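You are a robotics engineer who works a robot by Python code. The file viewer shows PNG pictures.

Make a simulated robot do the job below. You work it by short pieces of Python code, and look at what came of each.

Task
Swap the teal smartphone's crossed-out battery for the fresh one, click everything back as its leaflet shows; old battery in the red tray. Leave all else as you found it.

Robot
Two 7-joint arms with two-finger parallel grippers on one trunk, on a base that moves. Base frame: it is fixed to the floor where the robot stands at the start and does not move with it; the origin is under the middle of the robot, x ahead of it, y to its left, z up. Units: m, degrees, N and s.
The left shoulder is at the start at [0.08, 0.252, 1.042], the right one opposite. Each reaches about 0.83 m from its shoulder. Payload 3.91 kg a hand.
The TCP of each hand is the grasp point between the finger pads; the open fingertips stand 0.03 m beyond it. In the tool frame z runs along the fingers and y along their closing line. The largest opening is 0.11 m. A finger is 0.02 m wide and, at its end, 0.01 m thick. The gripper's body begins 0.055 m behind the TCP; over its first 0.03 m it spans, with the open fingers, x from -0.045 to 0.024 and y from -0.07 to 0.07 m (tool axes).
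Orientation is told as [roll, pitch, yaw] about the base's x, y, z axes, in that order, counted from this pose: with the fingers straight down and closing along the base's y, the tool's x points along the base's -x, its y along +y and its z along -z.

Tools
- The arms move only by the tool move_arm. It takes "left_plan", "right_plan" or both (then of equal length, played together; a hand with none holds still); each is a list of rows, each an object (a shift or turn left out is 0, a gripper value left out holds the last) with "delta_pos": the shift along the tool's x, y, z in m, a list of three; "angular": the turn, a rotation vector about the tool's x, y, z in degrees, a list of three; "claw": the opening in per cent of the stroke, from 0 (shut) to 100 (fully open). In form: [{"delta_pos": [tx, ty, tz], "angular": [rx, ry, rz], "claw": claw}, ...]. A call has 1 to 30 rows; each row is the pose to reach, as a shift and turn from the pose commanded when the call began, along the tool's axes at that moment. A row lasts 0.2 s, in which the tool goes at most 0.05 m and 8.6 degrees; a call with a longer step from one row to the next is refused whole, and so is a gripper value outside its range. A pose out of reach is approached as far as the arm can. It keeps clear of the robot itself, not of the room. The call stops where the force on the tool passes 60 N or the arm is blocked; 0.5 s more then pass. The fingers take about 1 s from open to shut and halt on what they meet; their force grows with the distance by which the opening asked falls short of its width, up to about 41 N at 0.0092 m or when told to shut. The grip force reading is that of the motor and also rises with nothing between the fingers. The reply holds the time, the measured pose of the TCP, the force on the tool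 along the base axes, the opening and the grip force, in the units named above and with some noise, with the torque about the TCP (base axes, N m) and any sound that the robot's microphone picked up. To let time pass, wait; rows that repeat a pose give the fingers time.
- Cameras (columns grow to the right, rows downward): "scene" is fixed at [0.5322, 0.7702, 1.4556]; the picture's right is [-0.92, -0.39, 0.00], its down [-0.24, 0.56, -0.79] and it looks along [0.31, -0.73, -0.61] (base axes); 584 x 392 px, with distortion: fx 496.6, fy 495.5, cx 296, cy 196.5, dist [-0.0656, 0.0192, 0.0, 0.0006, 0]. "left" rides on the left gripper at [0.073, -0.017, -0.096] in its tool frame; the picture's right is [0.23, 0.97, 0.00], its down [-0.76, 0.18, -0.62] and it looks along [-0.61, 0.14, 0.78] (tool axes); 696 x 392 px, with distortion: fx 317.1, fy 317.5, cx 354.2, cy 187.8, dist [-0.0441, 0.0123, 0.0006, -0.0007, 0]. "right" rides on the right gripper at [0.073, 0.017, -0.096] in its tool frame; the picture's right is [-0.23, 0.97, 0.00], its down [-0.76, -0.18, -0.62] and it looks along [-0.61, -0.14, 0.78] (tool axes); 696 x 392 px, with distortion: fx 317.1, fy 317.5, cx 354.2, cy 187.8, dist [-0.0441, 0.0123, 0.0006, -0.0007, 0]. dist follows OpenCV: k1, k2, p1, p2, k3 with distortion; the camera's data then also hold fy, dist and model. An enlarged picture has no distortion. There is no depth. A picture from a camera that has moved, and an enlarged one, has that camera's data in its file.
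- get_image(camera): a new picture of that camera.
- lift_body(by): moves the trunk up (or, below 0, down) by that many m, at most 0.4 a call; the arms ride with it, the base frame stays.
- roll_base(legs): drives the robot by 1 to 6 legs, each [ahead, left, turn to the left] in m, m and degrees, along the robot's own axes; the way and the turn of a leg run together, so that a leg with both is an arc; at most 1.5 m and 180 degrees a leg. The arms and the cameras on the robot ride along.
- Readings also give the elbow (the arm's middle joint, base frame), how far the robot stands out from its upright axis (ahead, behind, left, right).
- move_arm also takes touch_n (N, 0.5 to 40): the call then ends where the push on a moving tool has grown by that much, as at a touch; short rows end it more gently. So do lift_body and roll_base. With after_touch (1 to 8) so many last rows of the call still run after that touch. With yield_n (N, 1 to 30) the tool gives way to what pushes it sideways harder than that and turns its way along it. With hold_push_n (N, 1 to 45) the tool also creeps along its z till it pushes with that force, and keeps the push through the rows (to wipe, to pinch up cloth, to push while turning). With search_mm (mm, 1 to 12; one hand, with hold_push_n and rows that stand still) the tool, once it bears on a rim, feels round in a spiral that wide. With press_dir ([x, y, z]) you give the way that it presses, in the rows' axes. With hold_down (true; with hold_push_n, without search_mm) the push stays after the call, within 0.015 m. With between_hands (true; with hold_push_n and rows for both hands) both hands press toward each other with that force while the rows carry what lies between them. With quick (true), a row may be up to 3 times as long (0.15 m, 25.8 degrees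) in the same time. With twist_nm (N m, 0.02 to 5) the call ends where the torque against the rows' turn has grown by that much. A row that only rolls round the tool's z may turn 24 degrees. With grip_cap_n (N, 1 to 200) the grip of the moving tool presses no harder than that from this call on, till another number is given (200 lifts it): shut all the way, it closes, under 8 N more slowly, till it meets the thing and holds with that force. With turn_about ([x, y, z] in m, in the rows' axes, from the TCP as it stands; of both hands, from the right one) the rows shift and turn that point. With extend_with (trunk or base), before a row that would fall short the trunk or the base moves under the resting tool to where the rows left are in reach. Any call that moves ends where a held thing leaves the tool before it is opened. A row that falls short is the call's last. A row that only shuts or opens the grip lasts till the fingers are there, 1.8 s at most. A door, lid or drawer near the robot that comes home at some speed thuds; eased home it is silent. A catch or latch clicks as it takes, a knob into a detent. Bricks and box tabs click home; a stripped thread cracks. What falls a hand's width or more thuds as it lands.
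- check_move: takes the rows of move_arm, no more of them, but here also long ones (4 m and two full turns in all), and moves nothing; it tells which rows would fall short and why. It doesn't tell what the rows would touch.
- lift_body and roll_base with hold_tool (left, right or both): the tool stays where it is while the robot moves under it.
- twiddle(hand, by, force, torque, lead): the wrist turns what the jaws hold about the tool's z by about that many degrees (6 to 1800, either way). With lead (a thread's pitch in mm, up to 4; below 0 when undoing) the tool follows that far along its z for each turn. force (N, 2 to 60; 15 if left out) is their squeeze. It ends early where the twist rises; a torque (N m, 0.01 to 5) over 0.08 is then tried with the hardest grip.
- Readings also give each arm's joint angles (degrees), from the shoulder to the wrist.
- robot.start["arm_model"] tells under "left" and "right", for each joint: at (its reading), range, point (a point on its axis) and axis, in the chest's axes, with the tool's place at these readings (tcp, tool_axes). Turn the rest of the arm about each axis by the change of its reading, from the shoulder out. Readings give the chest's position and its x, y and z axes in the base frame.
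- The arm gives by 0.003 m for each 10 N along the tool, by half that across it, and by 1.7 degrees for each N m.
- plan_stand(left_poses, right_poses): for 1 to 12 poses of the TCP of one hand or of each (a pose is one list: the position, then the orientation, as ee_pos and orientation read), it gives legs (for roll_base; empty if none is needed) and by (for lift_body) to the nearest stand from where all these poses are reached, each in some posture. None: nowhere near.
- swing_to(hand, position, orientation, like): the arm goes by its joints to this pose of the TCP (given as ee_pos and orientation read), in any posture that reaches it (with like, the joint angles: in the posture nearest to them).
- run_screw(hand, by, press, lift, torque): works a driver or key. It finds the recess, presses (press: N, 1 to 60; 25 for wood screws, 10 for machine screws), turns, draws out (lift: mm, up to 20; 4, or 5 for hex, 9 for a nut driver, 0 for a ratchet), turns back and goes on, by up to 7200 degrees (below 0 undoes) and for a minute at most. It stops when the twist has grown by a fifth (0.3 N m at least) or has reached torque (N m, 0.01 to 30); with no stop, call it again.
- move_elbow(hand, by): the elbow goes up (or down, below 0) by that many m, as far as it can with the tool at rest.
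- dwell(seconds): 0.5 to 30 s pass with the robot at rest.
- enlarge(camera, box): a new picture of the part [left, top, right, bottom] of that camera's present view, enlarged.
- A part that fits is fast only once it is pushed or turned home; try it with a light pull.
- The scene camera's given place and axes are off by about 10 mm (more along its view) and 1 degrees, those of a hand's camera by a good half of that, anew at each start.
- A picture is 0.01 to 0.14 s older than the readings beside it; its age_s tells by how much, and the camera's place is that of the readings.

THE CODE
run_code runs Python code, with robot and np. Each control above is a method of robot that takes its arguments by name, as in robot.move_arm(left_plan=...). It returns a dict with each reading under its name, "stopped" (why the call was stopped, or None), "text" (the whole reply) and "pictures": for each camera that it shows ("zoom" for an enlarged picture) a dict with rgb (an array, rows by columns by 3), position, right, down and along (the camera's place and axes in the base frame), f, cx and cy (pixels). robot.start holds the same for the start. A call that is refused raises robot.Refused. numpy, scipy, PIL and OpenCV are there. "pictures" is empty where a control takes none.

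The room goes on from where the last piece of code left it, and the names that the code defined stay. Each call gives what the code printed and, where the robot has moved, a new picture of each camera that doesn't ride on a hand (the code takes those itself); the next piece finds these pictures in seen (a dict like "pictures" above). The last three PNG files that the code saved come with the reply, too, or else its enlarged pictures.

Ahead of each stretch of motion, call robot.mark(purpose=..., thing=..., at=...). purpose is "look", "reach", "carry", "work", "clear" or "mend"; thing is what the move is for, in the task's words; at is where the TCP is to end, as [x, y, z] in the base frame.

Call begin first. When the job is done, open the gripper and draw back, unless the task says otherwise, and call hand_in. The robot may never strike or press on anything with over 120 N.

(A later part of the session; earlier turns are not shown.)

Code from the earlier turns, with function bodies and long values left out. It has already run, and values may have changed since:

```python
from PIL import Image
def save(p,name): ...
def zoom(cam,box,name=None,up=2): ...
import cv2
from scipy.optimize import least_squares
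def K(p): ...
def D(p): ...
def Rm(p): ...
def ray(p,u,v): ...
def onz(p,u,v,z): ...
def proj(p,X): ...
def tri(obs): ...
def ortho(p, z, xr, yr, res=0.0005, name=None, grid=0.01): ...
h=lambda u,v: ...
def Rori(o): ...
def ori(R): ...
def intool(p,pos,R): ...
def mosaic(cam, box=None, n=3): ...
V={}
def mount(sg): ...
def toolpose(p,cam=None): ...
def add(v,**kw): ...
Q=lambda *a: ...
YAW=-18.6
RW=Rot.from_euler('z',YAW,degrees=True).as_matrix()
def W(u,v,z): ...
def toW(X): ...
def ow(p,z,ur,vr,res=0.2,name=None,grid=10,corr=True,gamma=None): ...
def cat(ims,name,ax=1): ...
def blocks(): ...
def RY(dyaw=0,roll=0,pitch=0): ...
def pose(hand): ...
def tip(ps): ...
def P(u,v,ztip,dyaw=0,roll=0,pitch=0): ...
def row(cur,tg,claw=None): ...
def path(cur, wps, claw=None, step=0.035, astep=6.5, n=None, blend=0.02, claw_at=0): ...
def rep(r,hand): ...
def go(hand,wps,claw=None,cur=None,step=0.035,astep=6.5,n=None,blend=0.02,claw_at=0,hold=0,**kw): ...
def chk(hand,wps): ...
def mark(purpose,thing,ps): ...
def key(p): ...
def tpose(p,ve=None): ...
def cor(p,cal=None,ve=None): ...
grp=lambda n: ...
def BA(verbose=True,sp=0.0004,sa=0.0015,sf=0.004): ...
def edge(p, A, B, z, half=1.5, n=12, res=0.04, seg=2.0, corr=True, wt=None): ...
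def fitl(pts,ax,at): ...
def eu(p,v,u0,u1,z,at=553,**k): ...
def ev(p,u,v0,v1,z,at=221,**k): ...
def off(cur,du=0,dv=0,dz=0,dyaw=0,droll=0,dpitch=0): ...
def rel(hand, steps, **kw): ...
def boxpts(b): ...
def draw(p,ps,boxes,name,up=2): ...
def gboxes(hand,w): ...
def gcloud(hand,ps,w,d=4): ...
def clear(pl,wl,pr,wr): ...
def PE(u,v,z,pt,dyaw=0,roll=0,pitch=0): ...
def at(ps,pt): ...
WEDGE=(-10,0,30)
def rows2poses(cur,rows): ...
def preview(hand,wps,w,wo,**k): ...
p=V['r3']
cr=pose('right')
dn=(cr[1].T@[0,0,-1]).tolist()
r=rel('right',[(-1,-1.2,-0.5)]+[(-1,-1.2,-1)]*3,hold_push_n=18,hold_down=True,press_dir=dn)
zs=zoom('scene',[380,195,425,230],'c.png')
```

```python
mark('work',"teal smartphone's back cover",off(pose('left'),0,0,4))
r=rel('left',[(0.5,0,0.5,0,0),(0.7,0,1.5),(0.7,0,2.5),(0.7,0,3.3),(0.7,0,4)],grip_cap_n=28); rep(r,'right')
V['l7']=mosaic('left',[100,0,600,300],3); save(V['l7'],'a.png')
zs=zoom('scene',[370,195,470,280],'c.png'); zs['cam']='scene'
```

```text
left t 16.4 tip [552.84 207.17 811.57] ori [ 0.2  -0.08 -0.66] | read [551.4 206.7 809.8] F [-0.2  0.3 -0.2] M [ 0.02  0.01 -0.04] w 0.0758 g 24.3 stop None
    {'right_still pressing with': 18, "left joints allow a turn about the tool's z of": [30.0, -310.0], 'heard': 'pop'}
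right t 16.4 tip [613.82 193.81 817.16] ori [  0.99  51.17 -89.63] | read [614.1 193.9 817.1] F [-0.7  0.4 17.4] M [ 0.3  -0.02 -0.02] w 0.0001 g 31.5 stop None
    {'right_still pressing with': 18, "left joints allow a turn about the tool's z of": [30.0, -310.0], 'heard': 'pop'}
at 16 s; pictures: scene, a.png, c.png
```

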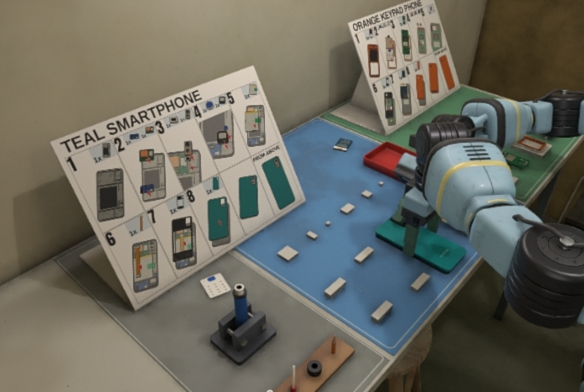

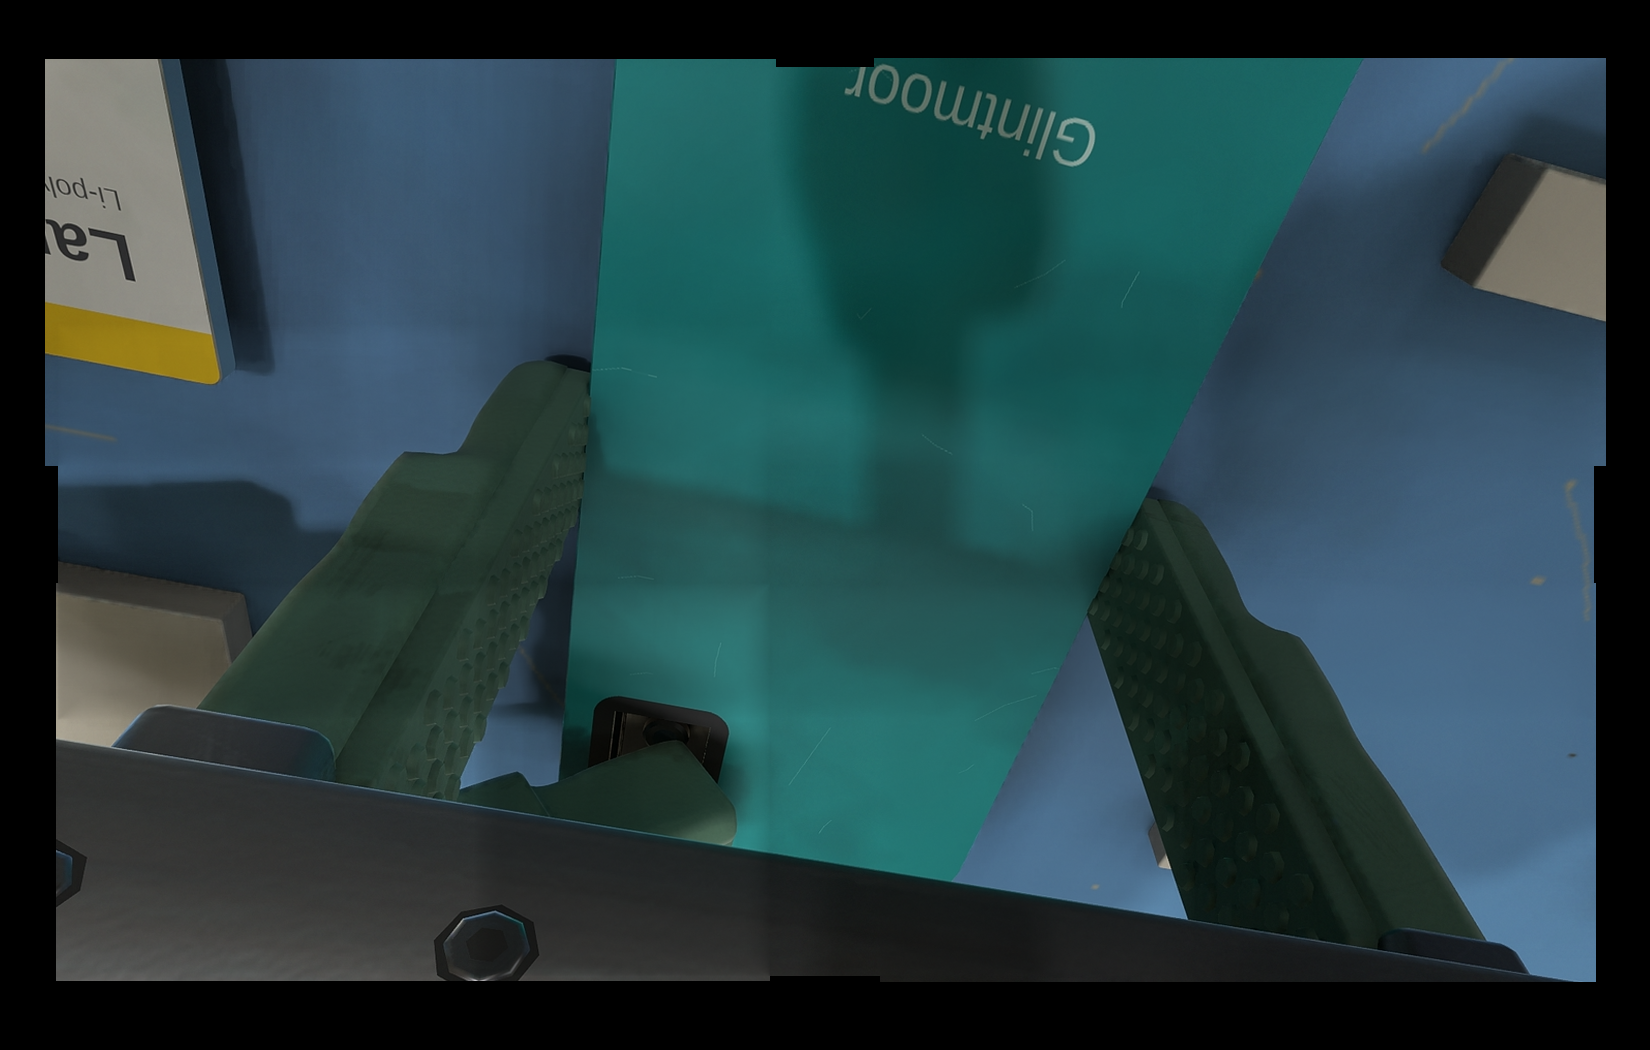

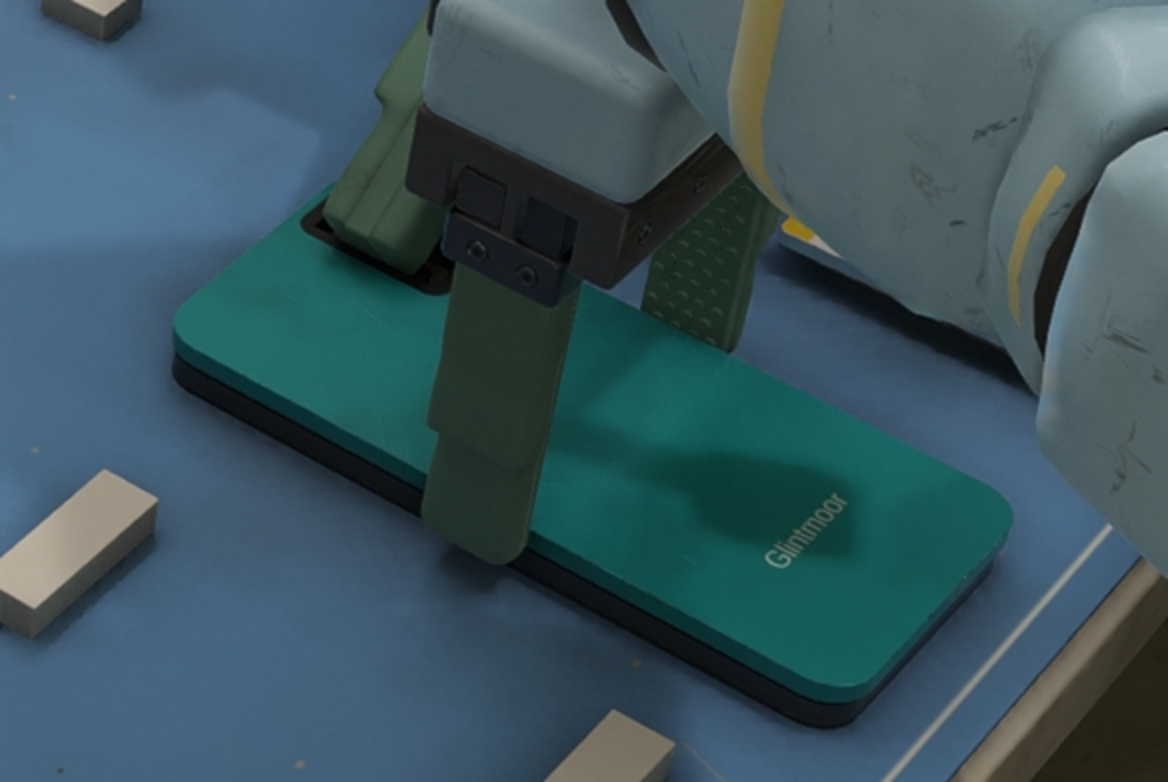

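```python
def both(lr,rr,**kw):
    n=max(len(lr),len(rr)); lr=lr+[lr[-1]]*(n-len(lr)); rr=rr+[rr[-1]]*(n-len(rr))
    r=robot.move_arm(left_plan=lr,right_plan=rr,**kw); rep(r,'left'); rep(r,'right'); return r
Z0={'delta_pos':[0,0,0]}
cr=pose('right'); cl=pose('left')
mark('clear',"teal smartphone's body",off(cr,0,-28,32))
r=rel('right',[(0,-0.5,7),(0,-6,16),(0,-19,26),(0,-28,32)])
mark('carry',"teal smartphone's back cover",P(558,404,809.6,-0.5))
cl=pose('left')
r=go('left',[off(cl,0,0,22),P(558,404,833,-0.5),P(558,404,813.5,-0.5)],blend=0.014)
V['r4']=mosaic('right',[0,0,620,300],3); save(V['r4'],'a.png')
V['l8']=mosaic('left',[100,0,600,300],3); save(V['l8'],'b.png')
```

```text
right t 17.6 tip [615.99 165.42 839.96] ori [  0.29  49.92 -90.22] | read [614.5 166.9 840.1] F [ 0.8  0.4 -0.3] M [0.03 0.02 0.02] w 0.0001 g 31.9 stop None
    {"right joints allow a turn about the tool's z of": [200.0, -140.0]}
left t 20.3 tip [556.73 404.92 814.29] ori [ 0.07 -0.05 -0.49] | read [555.5 404.9 814. ] F [-0.3  0.2 -0.8] M [0.03 0.03 0.03] w 0.0758 g 23.9 stop None
    {"left joints allow a turn about the tool's z of": [10.0, -330.0]}
at 20 s; pictures: scene, b.png
```

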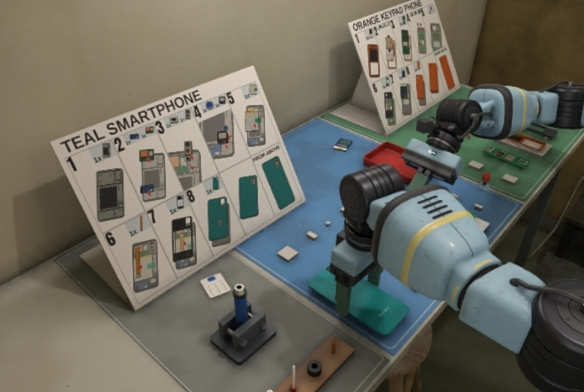

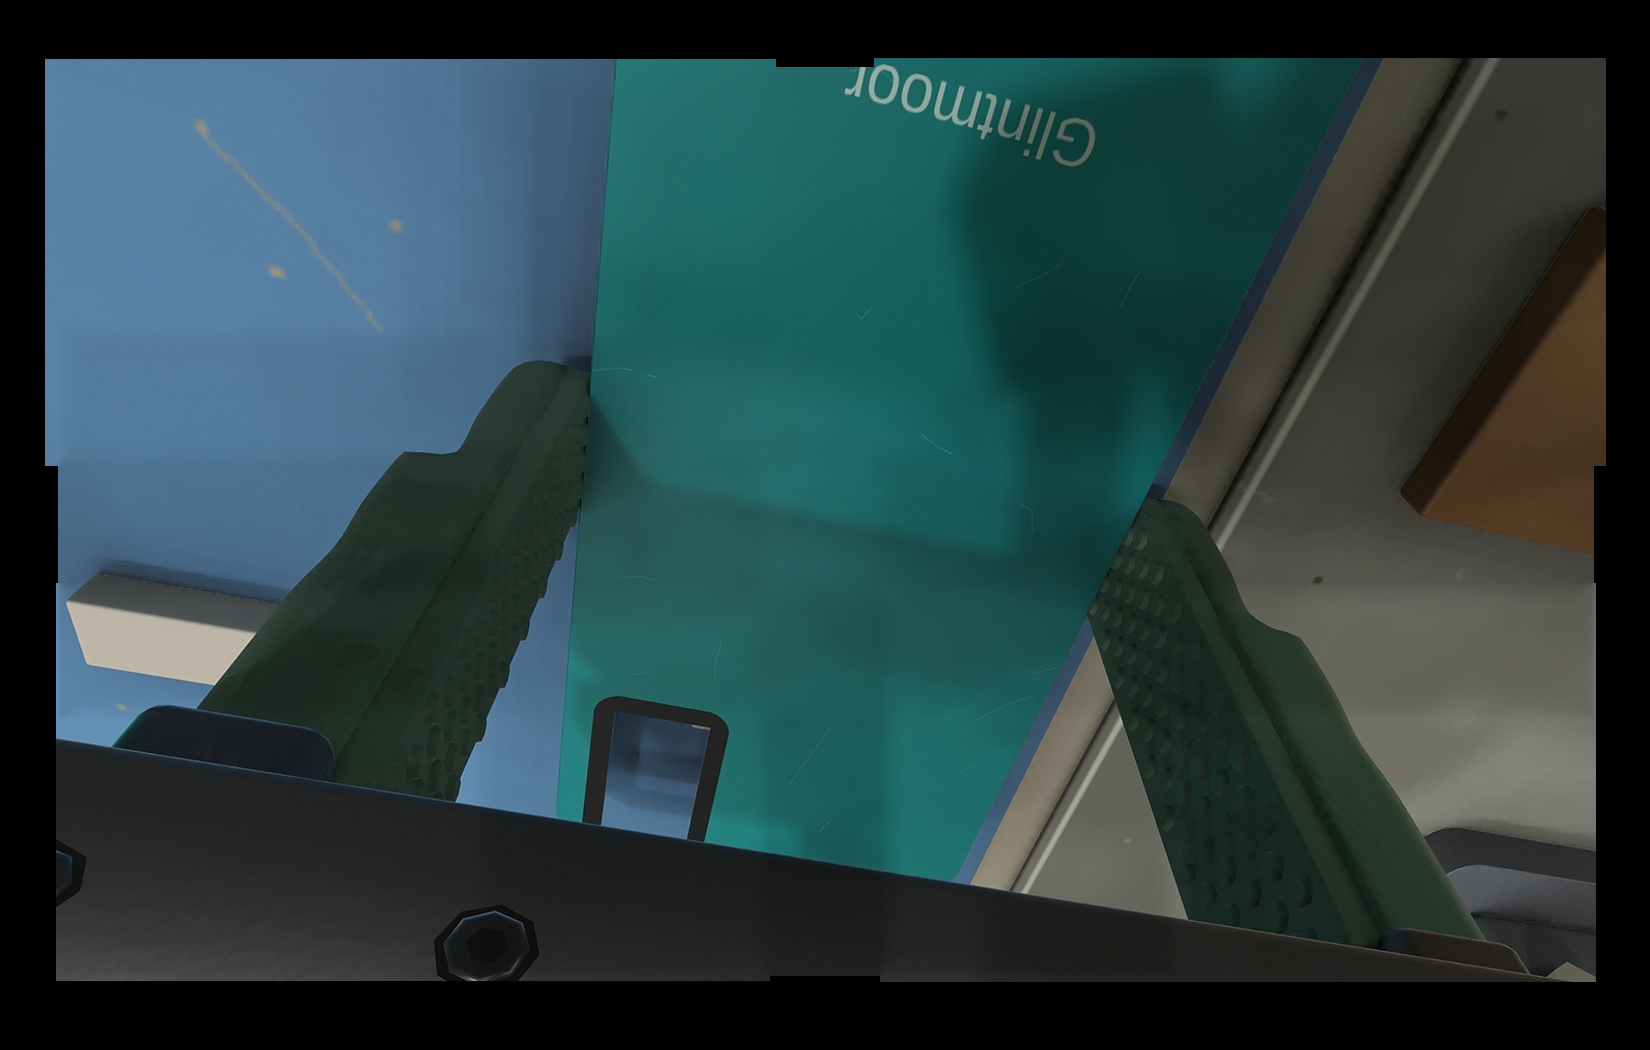

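```python
r=rel('left',[(0,-0.5,-2),(0,-1,-3.5),(0,-1,-4.5),(0,-1,-5.2),(0,-1,-5.9),(0,-1,-6.6),(0,-1,-7.3),(0,-1,-8)],touch_n=2)
def save(p,name,gamma=None,mx=1800):
    im=np.asarray(p['rgb']).astype(np.uint8)
    if gamma: im=(255*(im/255.)**gamma).astype(np.uint8)
    Image.fromarray(im[:2000,:2000]).save(name)
save(V['r4'],'a.png',0.7)
ow(V['r4'],809.7,(465,645),(160,255),0.14,'b.png',gamma=0.55)
```

```text
left t 21.9 tip [557.15 403.46 811.16] ori [ 0.01 -0.04 -0.56] | read [554.8 402.8 810.6] F [-0.3 -0.7  0.3] M [-0.03 -0.08  0.  ] w 0.0758 g 24.0 stop stopped in row 6 (left hand): the force on the tool changed by as much as was asked; the commanded pose now lies on the row's line, as far along as the tool got
    {"left joints allow a turn about the tool's z of": [10.0, -330.0], 'stopped in row 6 (left hand)': "the force on the tool changed by as much as was asked; the commanded pose now lies on the row's line, as far along as the tool got"}
at 22 s; pictures: scene, a.png, b.png
```

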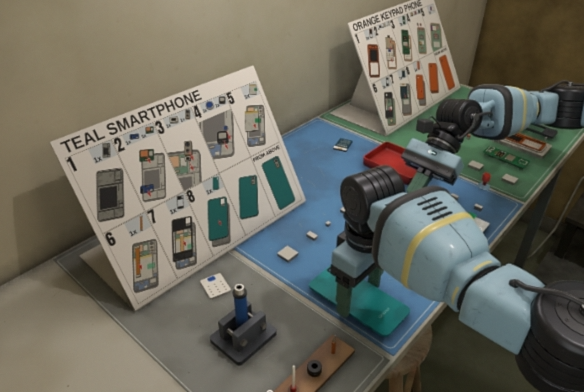

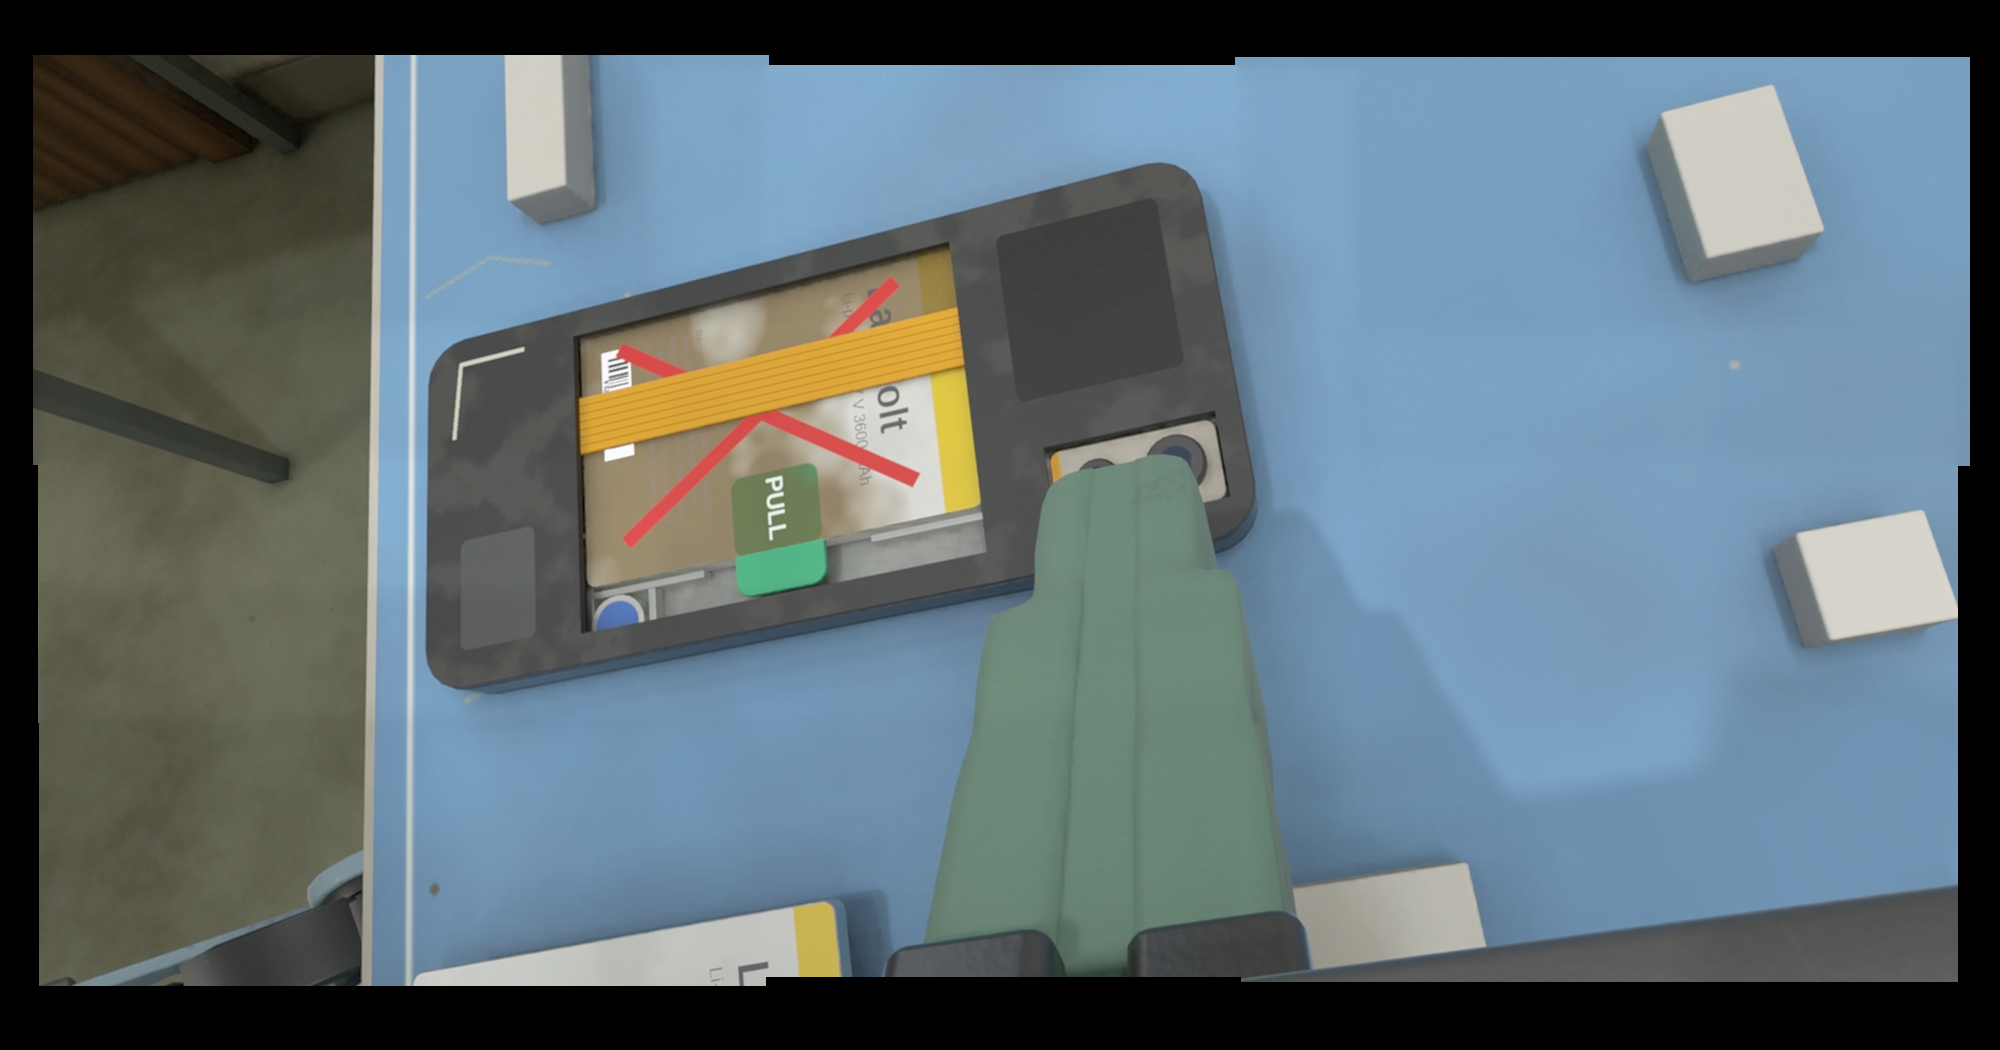

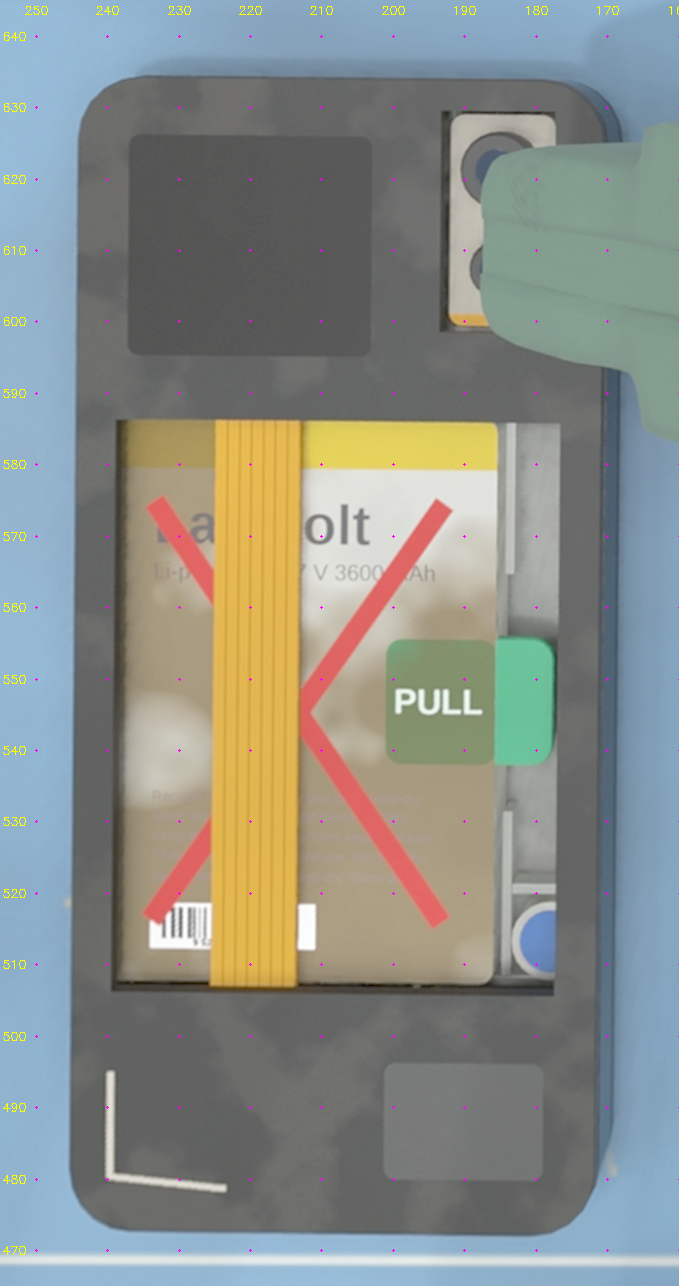

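```python
def look(cam,u,v,z,n=6,name=None,gamma=0.6,up=2,stretch=False):
    p=robot.get_image(camera=cam)['pictures'][cam]; p['cam']=cam
    x,y=proj(cor(p),W(u,v,z))[0]; H,Wd=p['rgb'].shape[:2]; w,hh=Wd/n,H/n
    x0=np.clip(x-w/2,0,Wd-w); y0=np.clip(y-hh/2,0,H-hh)
    q=zoom(cam,[int(x0),int(y0),int(x0+w),int(y0+hh)]); q['cam']=cam
    if name:
        im=cv2.resize(np.asarray(q['rgb']).astype(np.uint8),None,fx=up,fy=up,interpolation=cv2.INTER_CUBIC)/255.
        if stretch: im=np.clip(im*stretch,0,1)
        Image.fromarray((255*im**gamma).astype(np.uint8)).save(name)
    return q
qa=look('right',490,171,806,8,'a.png',0.7,stretch=2)
qb=look('right',622,171,806,8,'b.png',0.7,stretch=2)
q=zoom('scene',[160,210,215,272]); Image.fromarray((255*np.clip(cv2.resize(q['rgb'].astype(np.uint8),None,fx=2,fy=2,interpolation=cv2.INTER_CUBIC)/200.,0,1)**0.6).astype(np.uint8)).save('c.png')
```

```text
at 22 s; pictures: a.png, b.png, c.png
```

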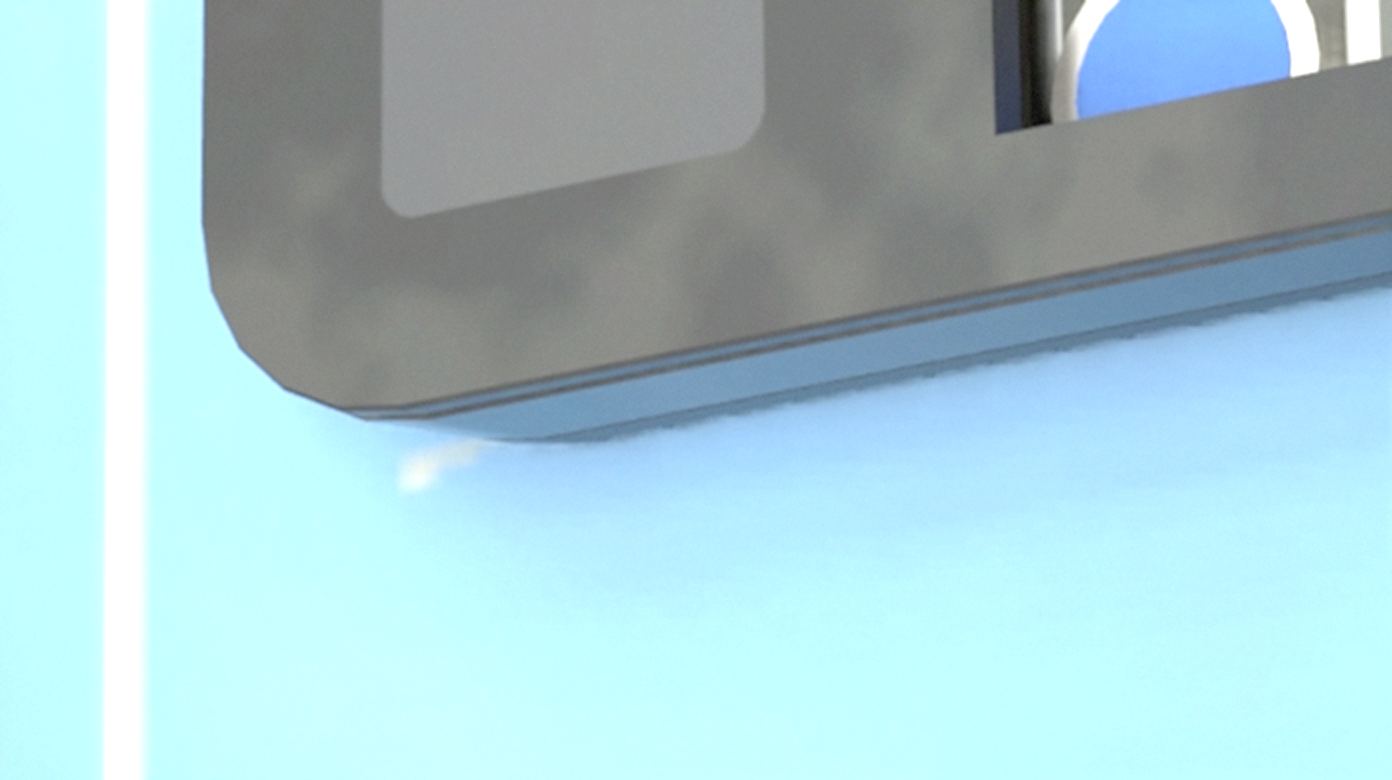

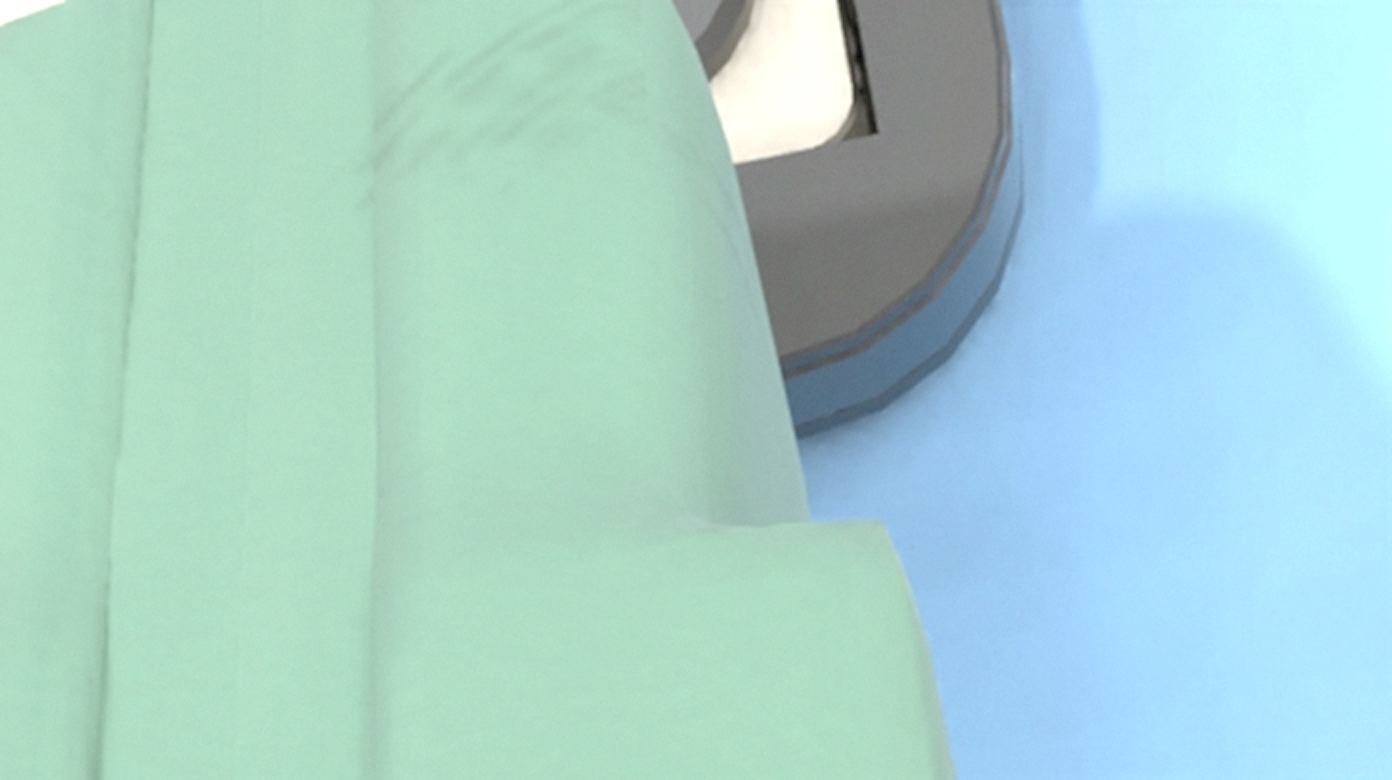

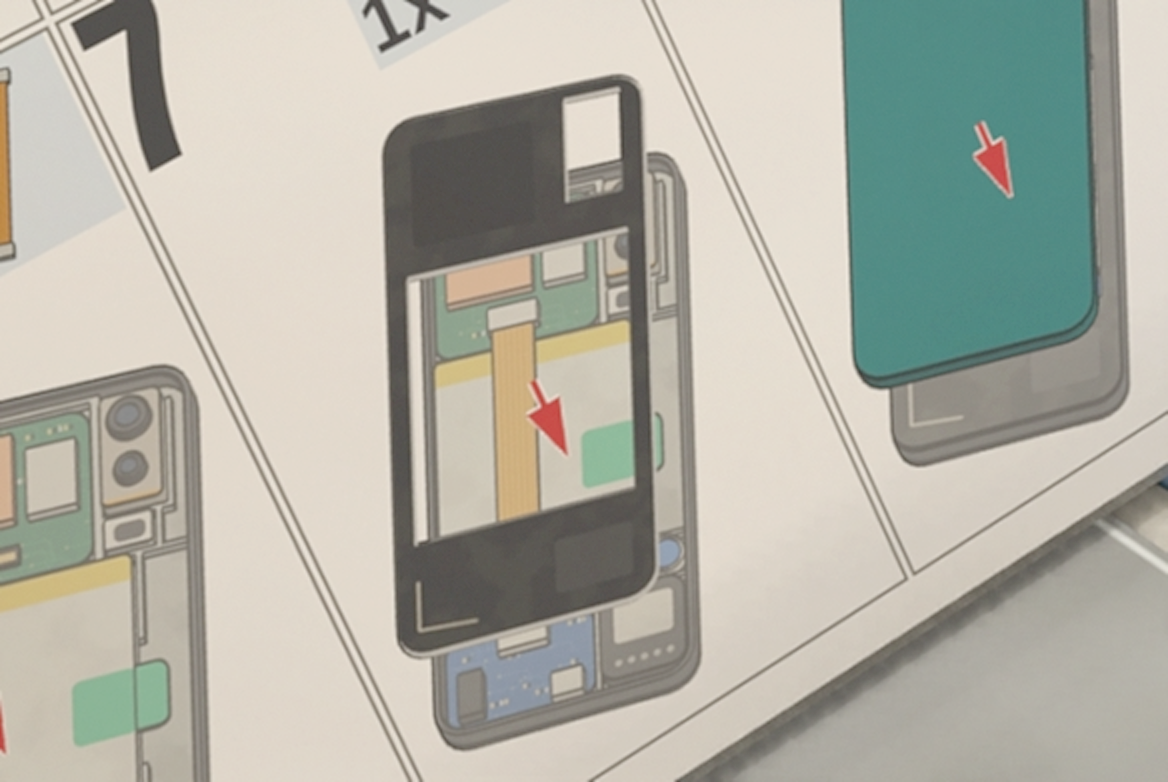

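```python
V['l9']=mosaic('left',[100,0,600,300],3)
COVER_REST=pose('left')
mark('clear',"teal smartphone's back cover",off(COVER_REST,0,0,20))
r=rel('left',[(0,0,0,0,87)])
V['l10']=mosaic('left',[100,0,600,300],3)
for k in('l9','l10'): print(eu(V[k],365.3,505,610,815.3,half=2),eu(V[k],441.8,505,610,815.3,half=2))
cl=pose('left')
mark('reach',"teal smartphone's inner frame",P(552,208,809,-0.5))
r=go('left',[off(cl,0,0,26),P(552,208,836,-0.5),P(552,208,815,-0.5)],blend=0.014,claw=65,claw_at=3)
V['l11']=mosaic('left',[100,0,600,300],3); save(V['l11'],'a.png',0.7)
V['r5']=mosaic('right',[100,0,620,300],3); save(V['r5'],'b.png',0.7)
```

```text
left t 22.6 tip [557.11 403.56 811.16] ori [ 0.01 -0.04 -0.56] | read [554.7 402.8 810.6] F [-0.7  1.1 -0.3] M [0.01 0.03 0.  ] w 0.0868 g 0.1 stop None
    {'left_mean force': [-0.22, 0.27, 0.0], 'right_mean force': [0.01, 0.02, -0.04], "left joints allow a turn about the tool's z of": [10.0, -330.0]}
[365.2398  -0.5949   0.0339] [441.6986  -0.2751   0.0118]
[365.259   -0.5621   0.0915] [441.7249  -0.2747   0.0114]
left t 24.7 tip [552.23 209.06 813.48] ori [-0.05  0.16 -0.56] | read [551.  210.  814.7] F [-0.2 -0.8  0.3] M [ 0.03 -0.02  0.  ] w 0.0648 g 0.1 stop None
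    {"left joints allow a turn about the tool's z of": [30.0, -310.0]}
at 25 s; pictures: scene, a.png, b.png
```

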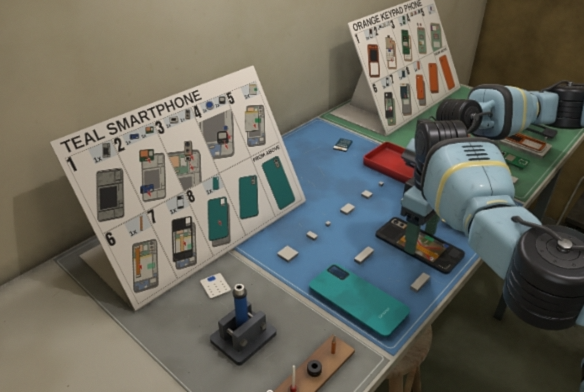

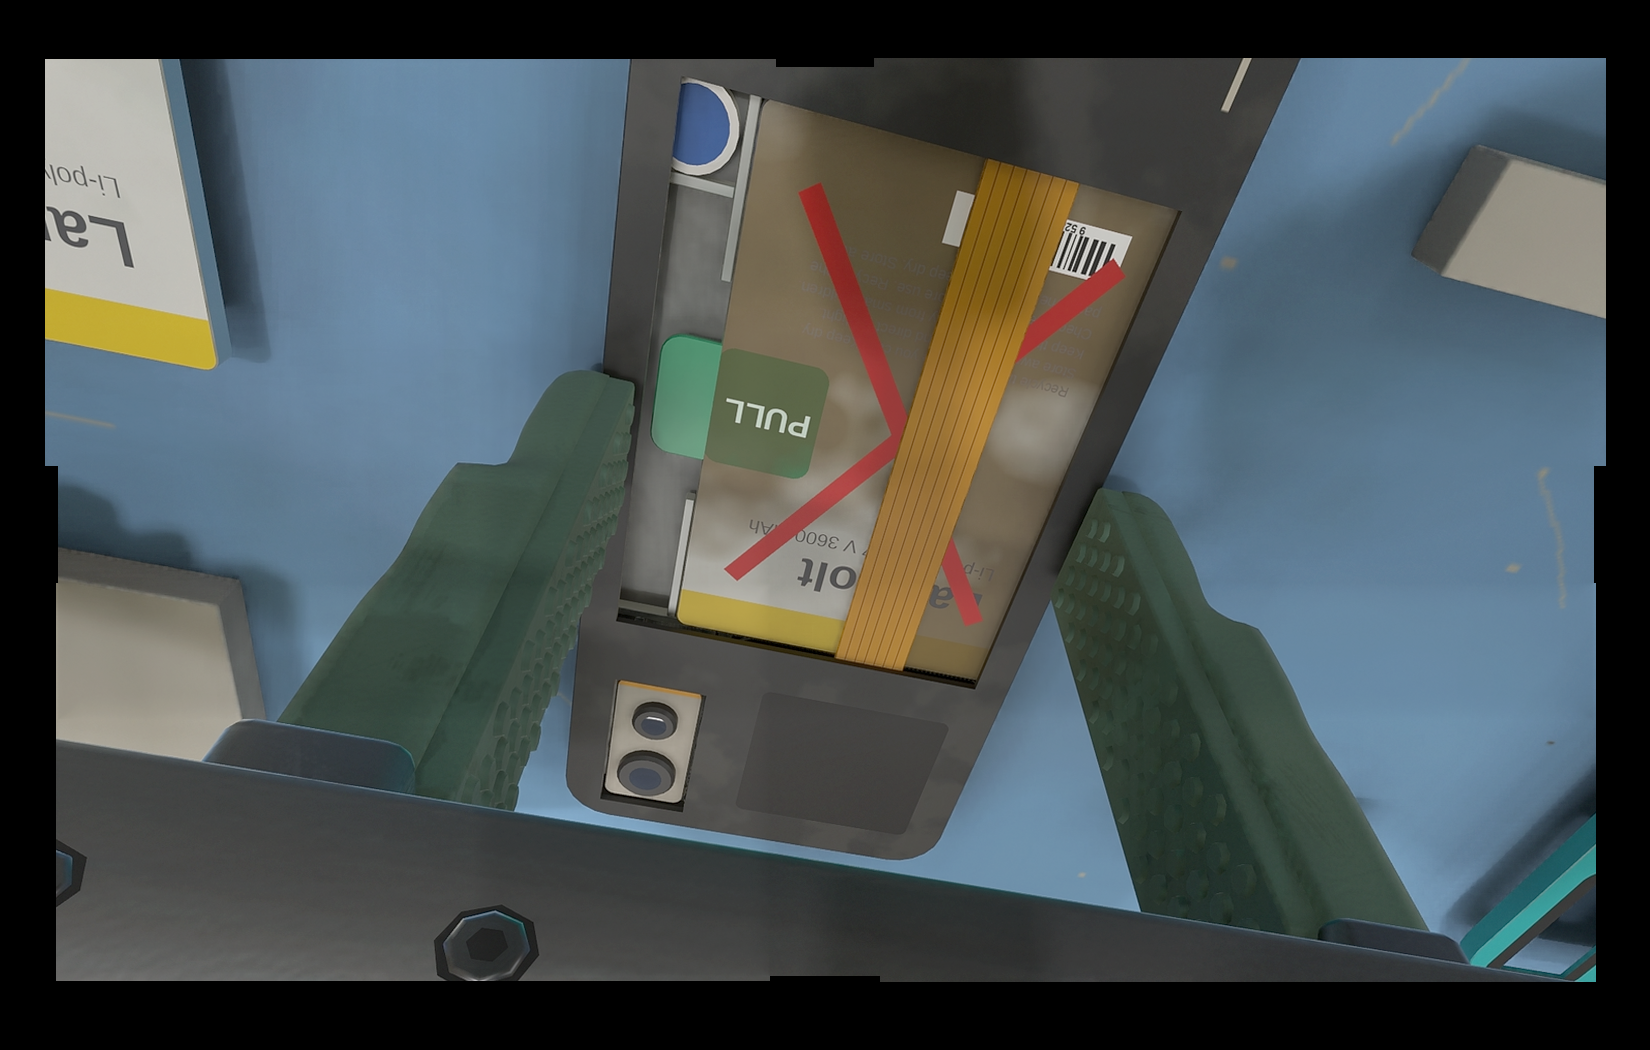

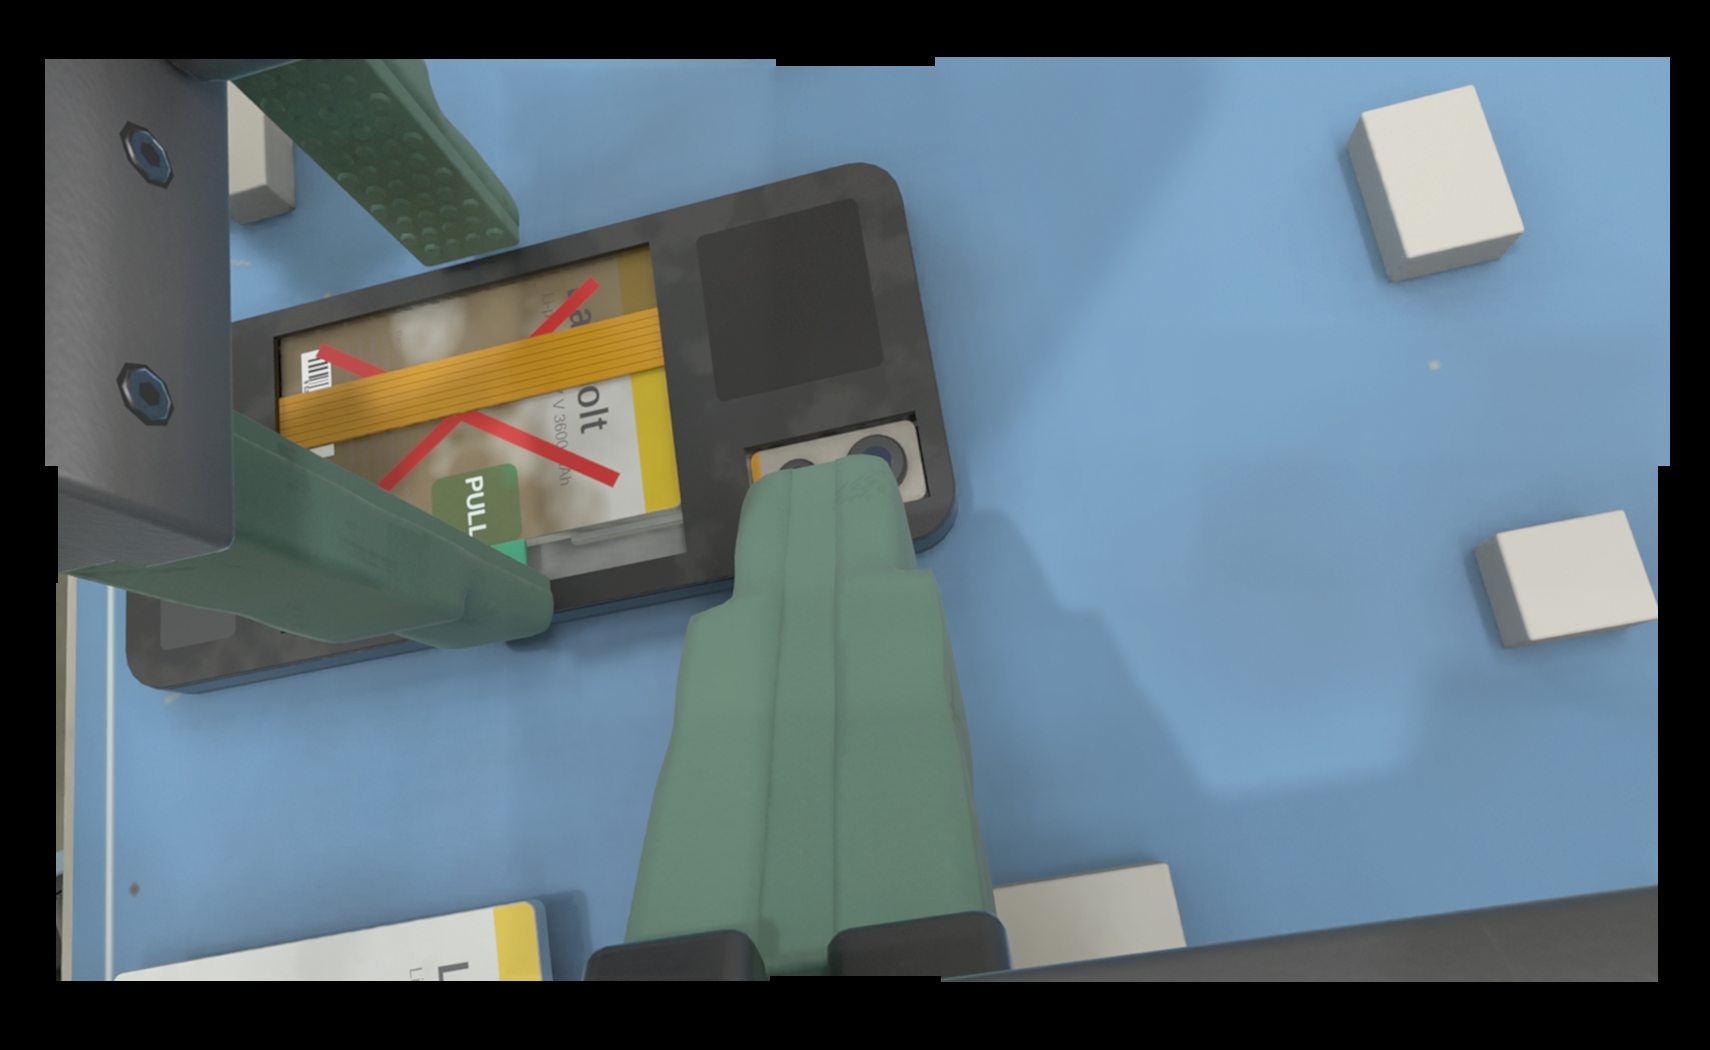

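```python
def rot2(d): c,s_=np.cos(np.radians(d)),np.sin(np.radians(d)); return np.array([[c,-s_],[s_,c]])
def fitobj(p,segs,x0,fixz=False,halfs=(1.5,0.5,0.3),show=False,name=None):
    c=cor(p,ve={}); x=np.array(x0,float); C=toW(c['position'])
    for half in halfs:
        data=[]
        for sg in segs:
            A=np.array(sg[0:2],float);B=np.array(sg[2:4],float); Rr=rot2(x[3])
            pts=edge(c,x[:2]+Rr@A,x[:2]+Rr@B,x[2]+sg[4],half=half,n=max(3,int(np.linalg.norm(B-A)/2.5)),corr=False,seg=min(2,np.linalg.norm(B-A)/3),wt=sg[5] if len(sg)>5 else None)
            d=(B-A)/np.linalg.norm(B-A); data.append(((pts-C[:2])/(C[2]-x[2]-sg[4]),A,np.array([-d[1],d[0]]),sg[4]))
        def res(y,sep=False):
            z=x0[2] if fixz else y[2]
            o=[((C[:2]+sl*(C[2]-z-dz)-y[:2])@rot2(y[3])-A)@nn for sl,A,nn,dz in data]
            return o if sep else np.concatenate(o+[[(y[2]-x0[2])*(1 if fixz else 1e-3)]])
        x=least_squares(res,x,loss='cauchy',f_scale=half/4).x
    e=res(x,True)
    if show: print('   res',[(round(float(np.median(a)),2),round(float(a.std()),2)) for a in e])
    if p['cam']!='scene':
        ps=toolpose(p); t=tip(ps); o=ori(ps[1])-[0,0,YAW]
        print('obj',x.round(2),' tip-obj',np.r_[(t[:2]-x[:2])@rot2(x[3]),t[2]-x[2],o[2]-x[3]].round(2),'tilt',o[:2].round(2),'mad',np.median(np.abs(np.concatenate(e))).round(3))
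    else: print('obj',x.round(2))
    return x
def oo(p,x,ar,br,dz=0,res=0.1,name=None,gamma=0.7,grid=5,segs=None):
    c=cor(p,ve={}); a=np.arange(ar[1],ar[0],-res); b=np.arange(br[1],br[0],-res); A,B=np.meshgrid(a,b,indexing='ij')
    uvw=np.c_[np.stack([A.ravel(),B.ravel()],1)@rot2(x[3]).T+x[:2],np.full(A.size,x[2]+dz)]
    uv=proj(c,uvw@RW.T/1000).reshape(*A.shape,2).astype(np.float32)
    im=cv2.remap(np.asarray(p['rgb']).astype(np.uint8),uv[...,0],uv[...,1],cv2.INTER_CUBIC); im=(255*(im/255.)**gamma).astype(np.uint8)
    px=lambda a_,b_:(int(round((br[1]-b_)/res)),int(round((ar[1]-a_)/res)))
    if grid:
        ga=np.arange(np.ceil(ar[0]/grid)*grid,ar[1],grid); gb=np.arange(np.ceil(br[0]/grid)*grid,br[1],grid)
        for u in ga:
            cv2.putText(im,'%.0f'%u,(2,px(u,0)[1]+4),0,0.4,(255,255,0),1)
            for v in gb: cv2.circle(im,px(u,v),1,(255,0,255),-1)
        for v in gb: cv2.putText(im,'%.0f'%v,(px(0,v)[0]-10,14),0,0.4,(255,255,0),1)
    for sg in segs or []: cv2.line(im,px(*sg[:2]),px(*sg[2:4]),(0,255,0),1)
    if name: Image.fromarray(im).save(name)
    return im
FR=[(-48,36.8,-14,36.8,0),(14,36.8,66,36.8,0),(-50,-36.8,-14,-36.8,0),(45,-36.8,66,-36.8,0),(80.7,-25,80.7,25,0),(33,-29,33,3,0),(-46.9,-20,-46.9,28,0),(-40,31,30,31,0),(-44,-31,-16,-31,0)]
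x11=fitobj(V['l11'],FR,[553.5,207.8,809.8,-0.5],show=True)
FRr=[(-65,36.8,66,36.8,0),(-65,-36.8,35,-36.8,0),(80.7,-20,80.7,25,0),(-80.7,-20,-80.7,25,0),(33,-29,33,28,0),(-44,-31,30,-31,0)]
x4=fitobj(V['r4'],FRr,[553.3,207.9,809.8,-0.5],show=True,halfs=(0.6,0.4,0.3))
cat([oo(V['l11'],x11,(-85,85),(-42,42),res=0.12),oo(V['r4'],x4,(-85,85),(-42,42),res=0.12)],'a.png')
```

```text
res [(-0.09, 0.02), (-0.03, 0.02), (0.14, 0.12), (0.06, 0.02), (-0.06, 0.02), (0.02, 0.01), (0.02, 0.02), (-0.0, 0.07), (0.08, 0.03)]
obj [553.4  207.5  809.74  -0.49]  tip-obj [-1.18  1.55  3.75 -0.08] tilt [-0.05  0.16] mad 0.05
   res [(-0.04, 0.03), (0.15, 0.02), (-0.18, 0.09), (0.04, 0.03), (-0.02, 0.03), (-0.01, 0.04)]
obj [553.12 207.95 809.77  -0.51]  tip-obj [ 63.25 -41.94  30.2  -89.72] tilt [ 0.24 49.92] mad 0.046
at 25 s; pictures: a.png
```

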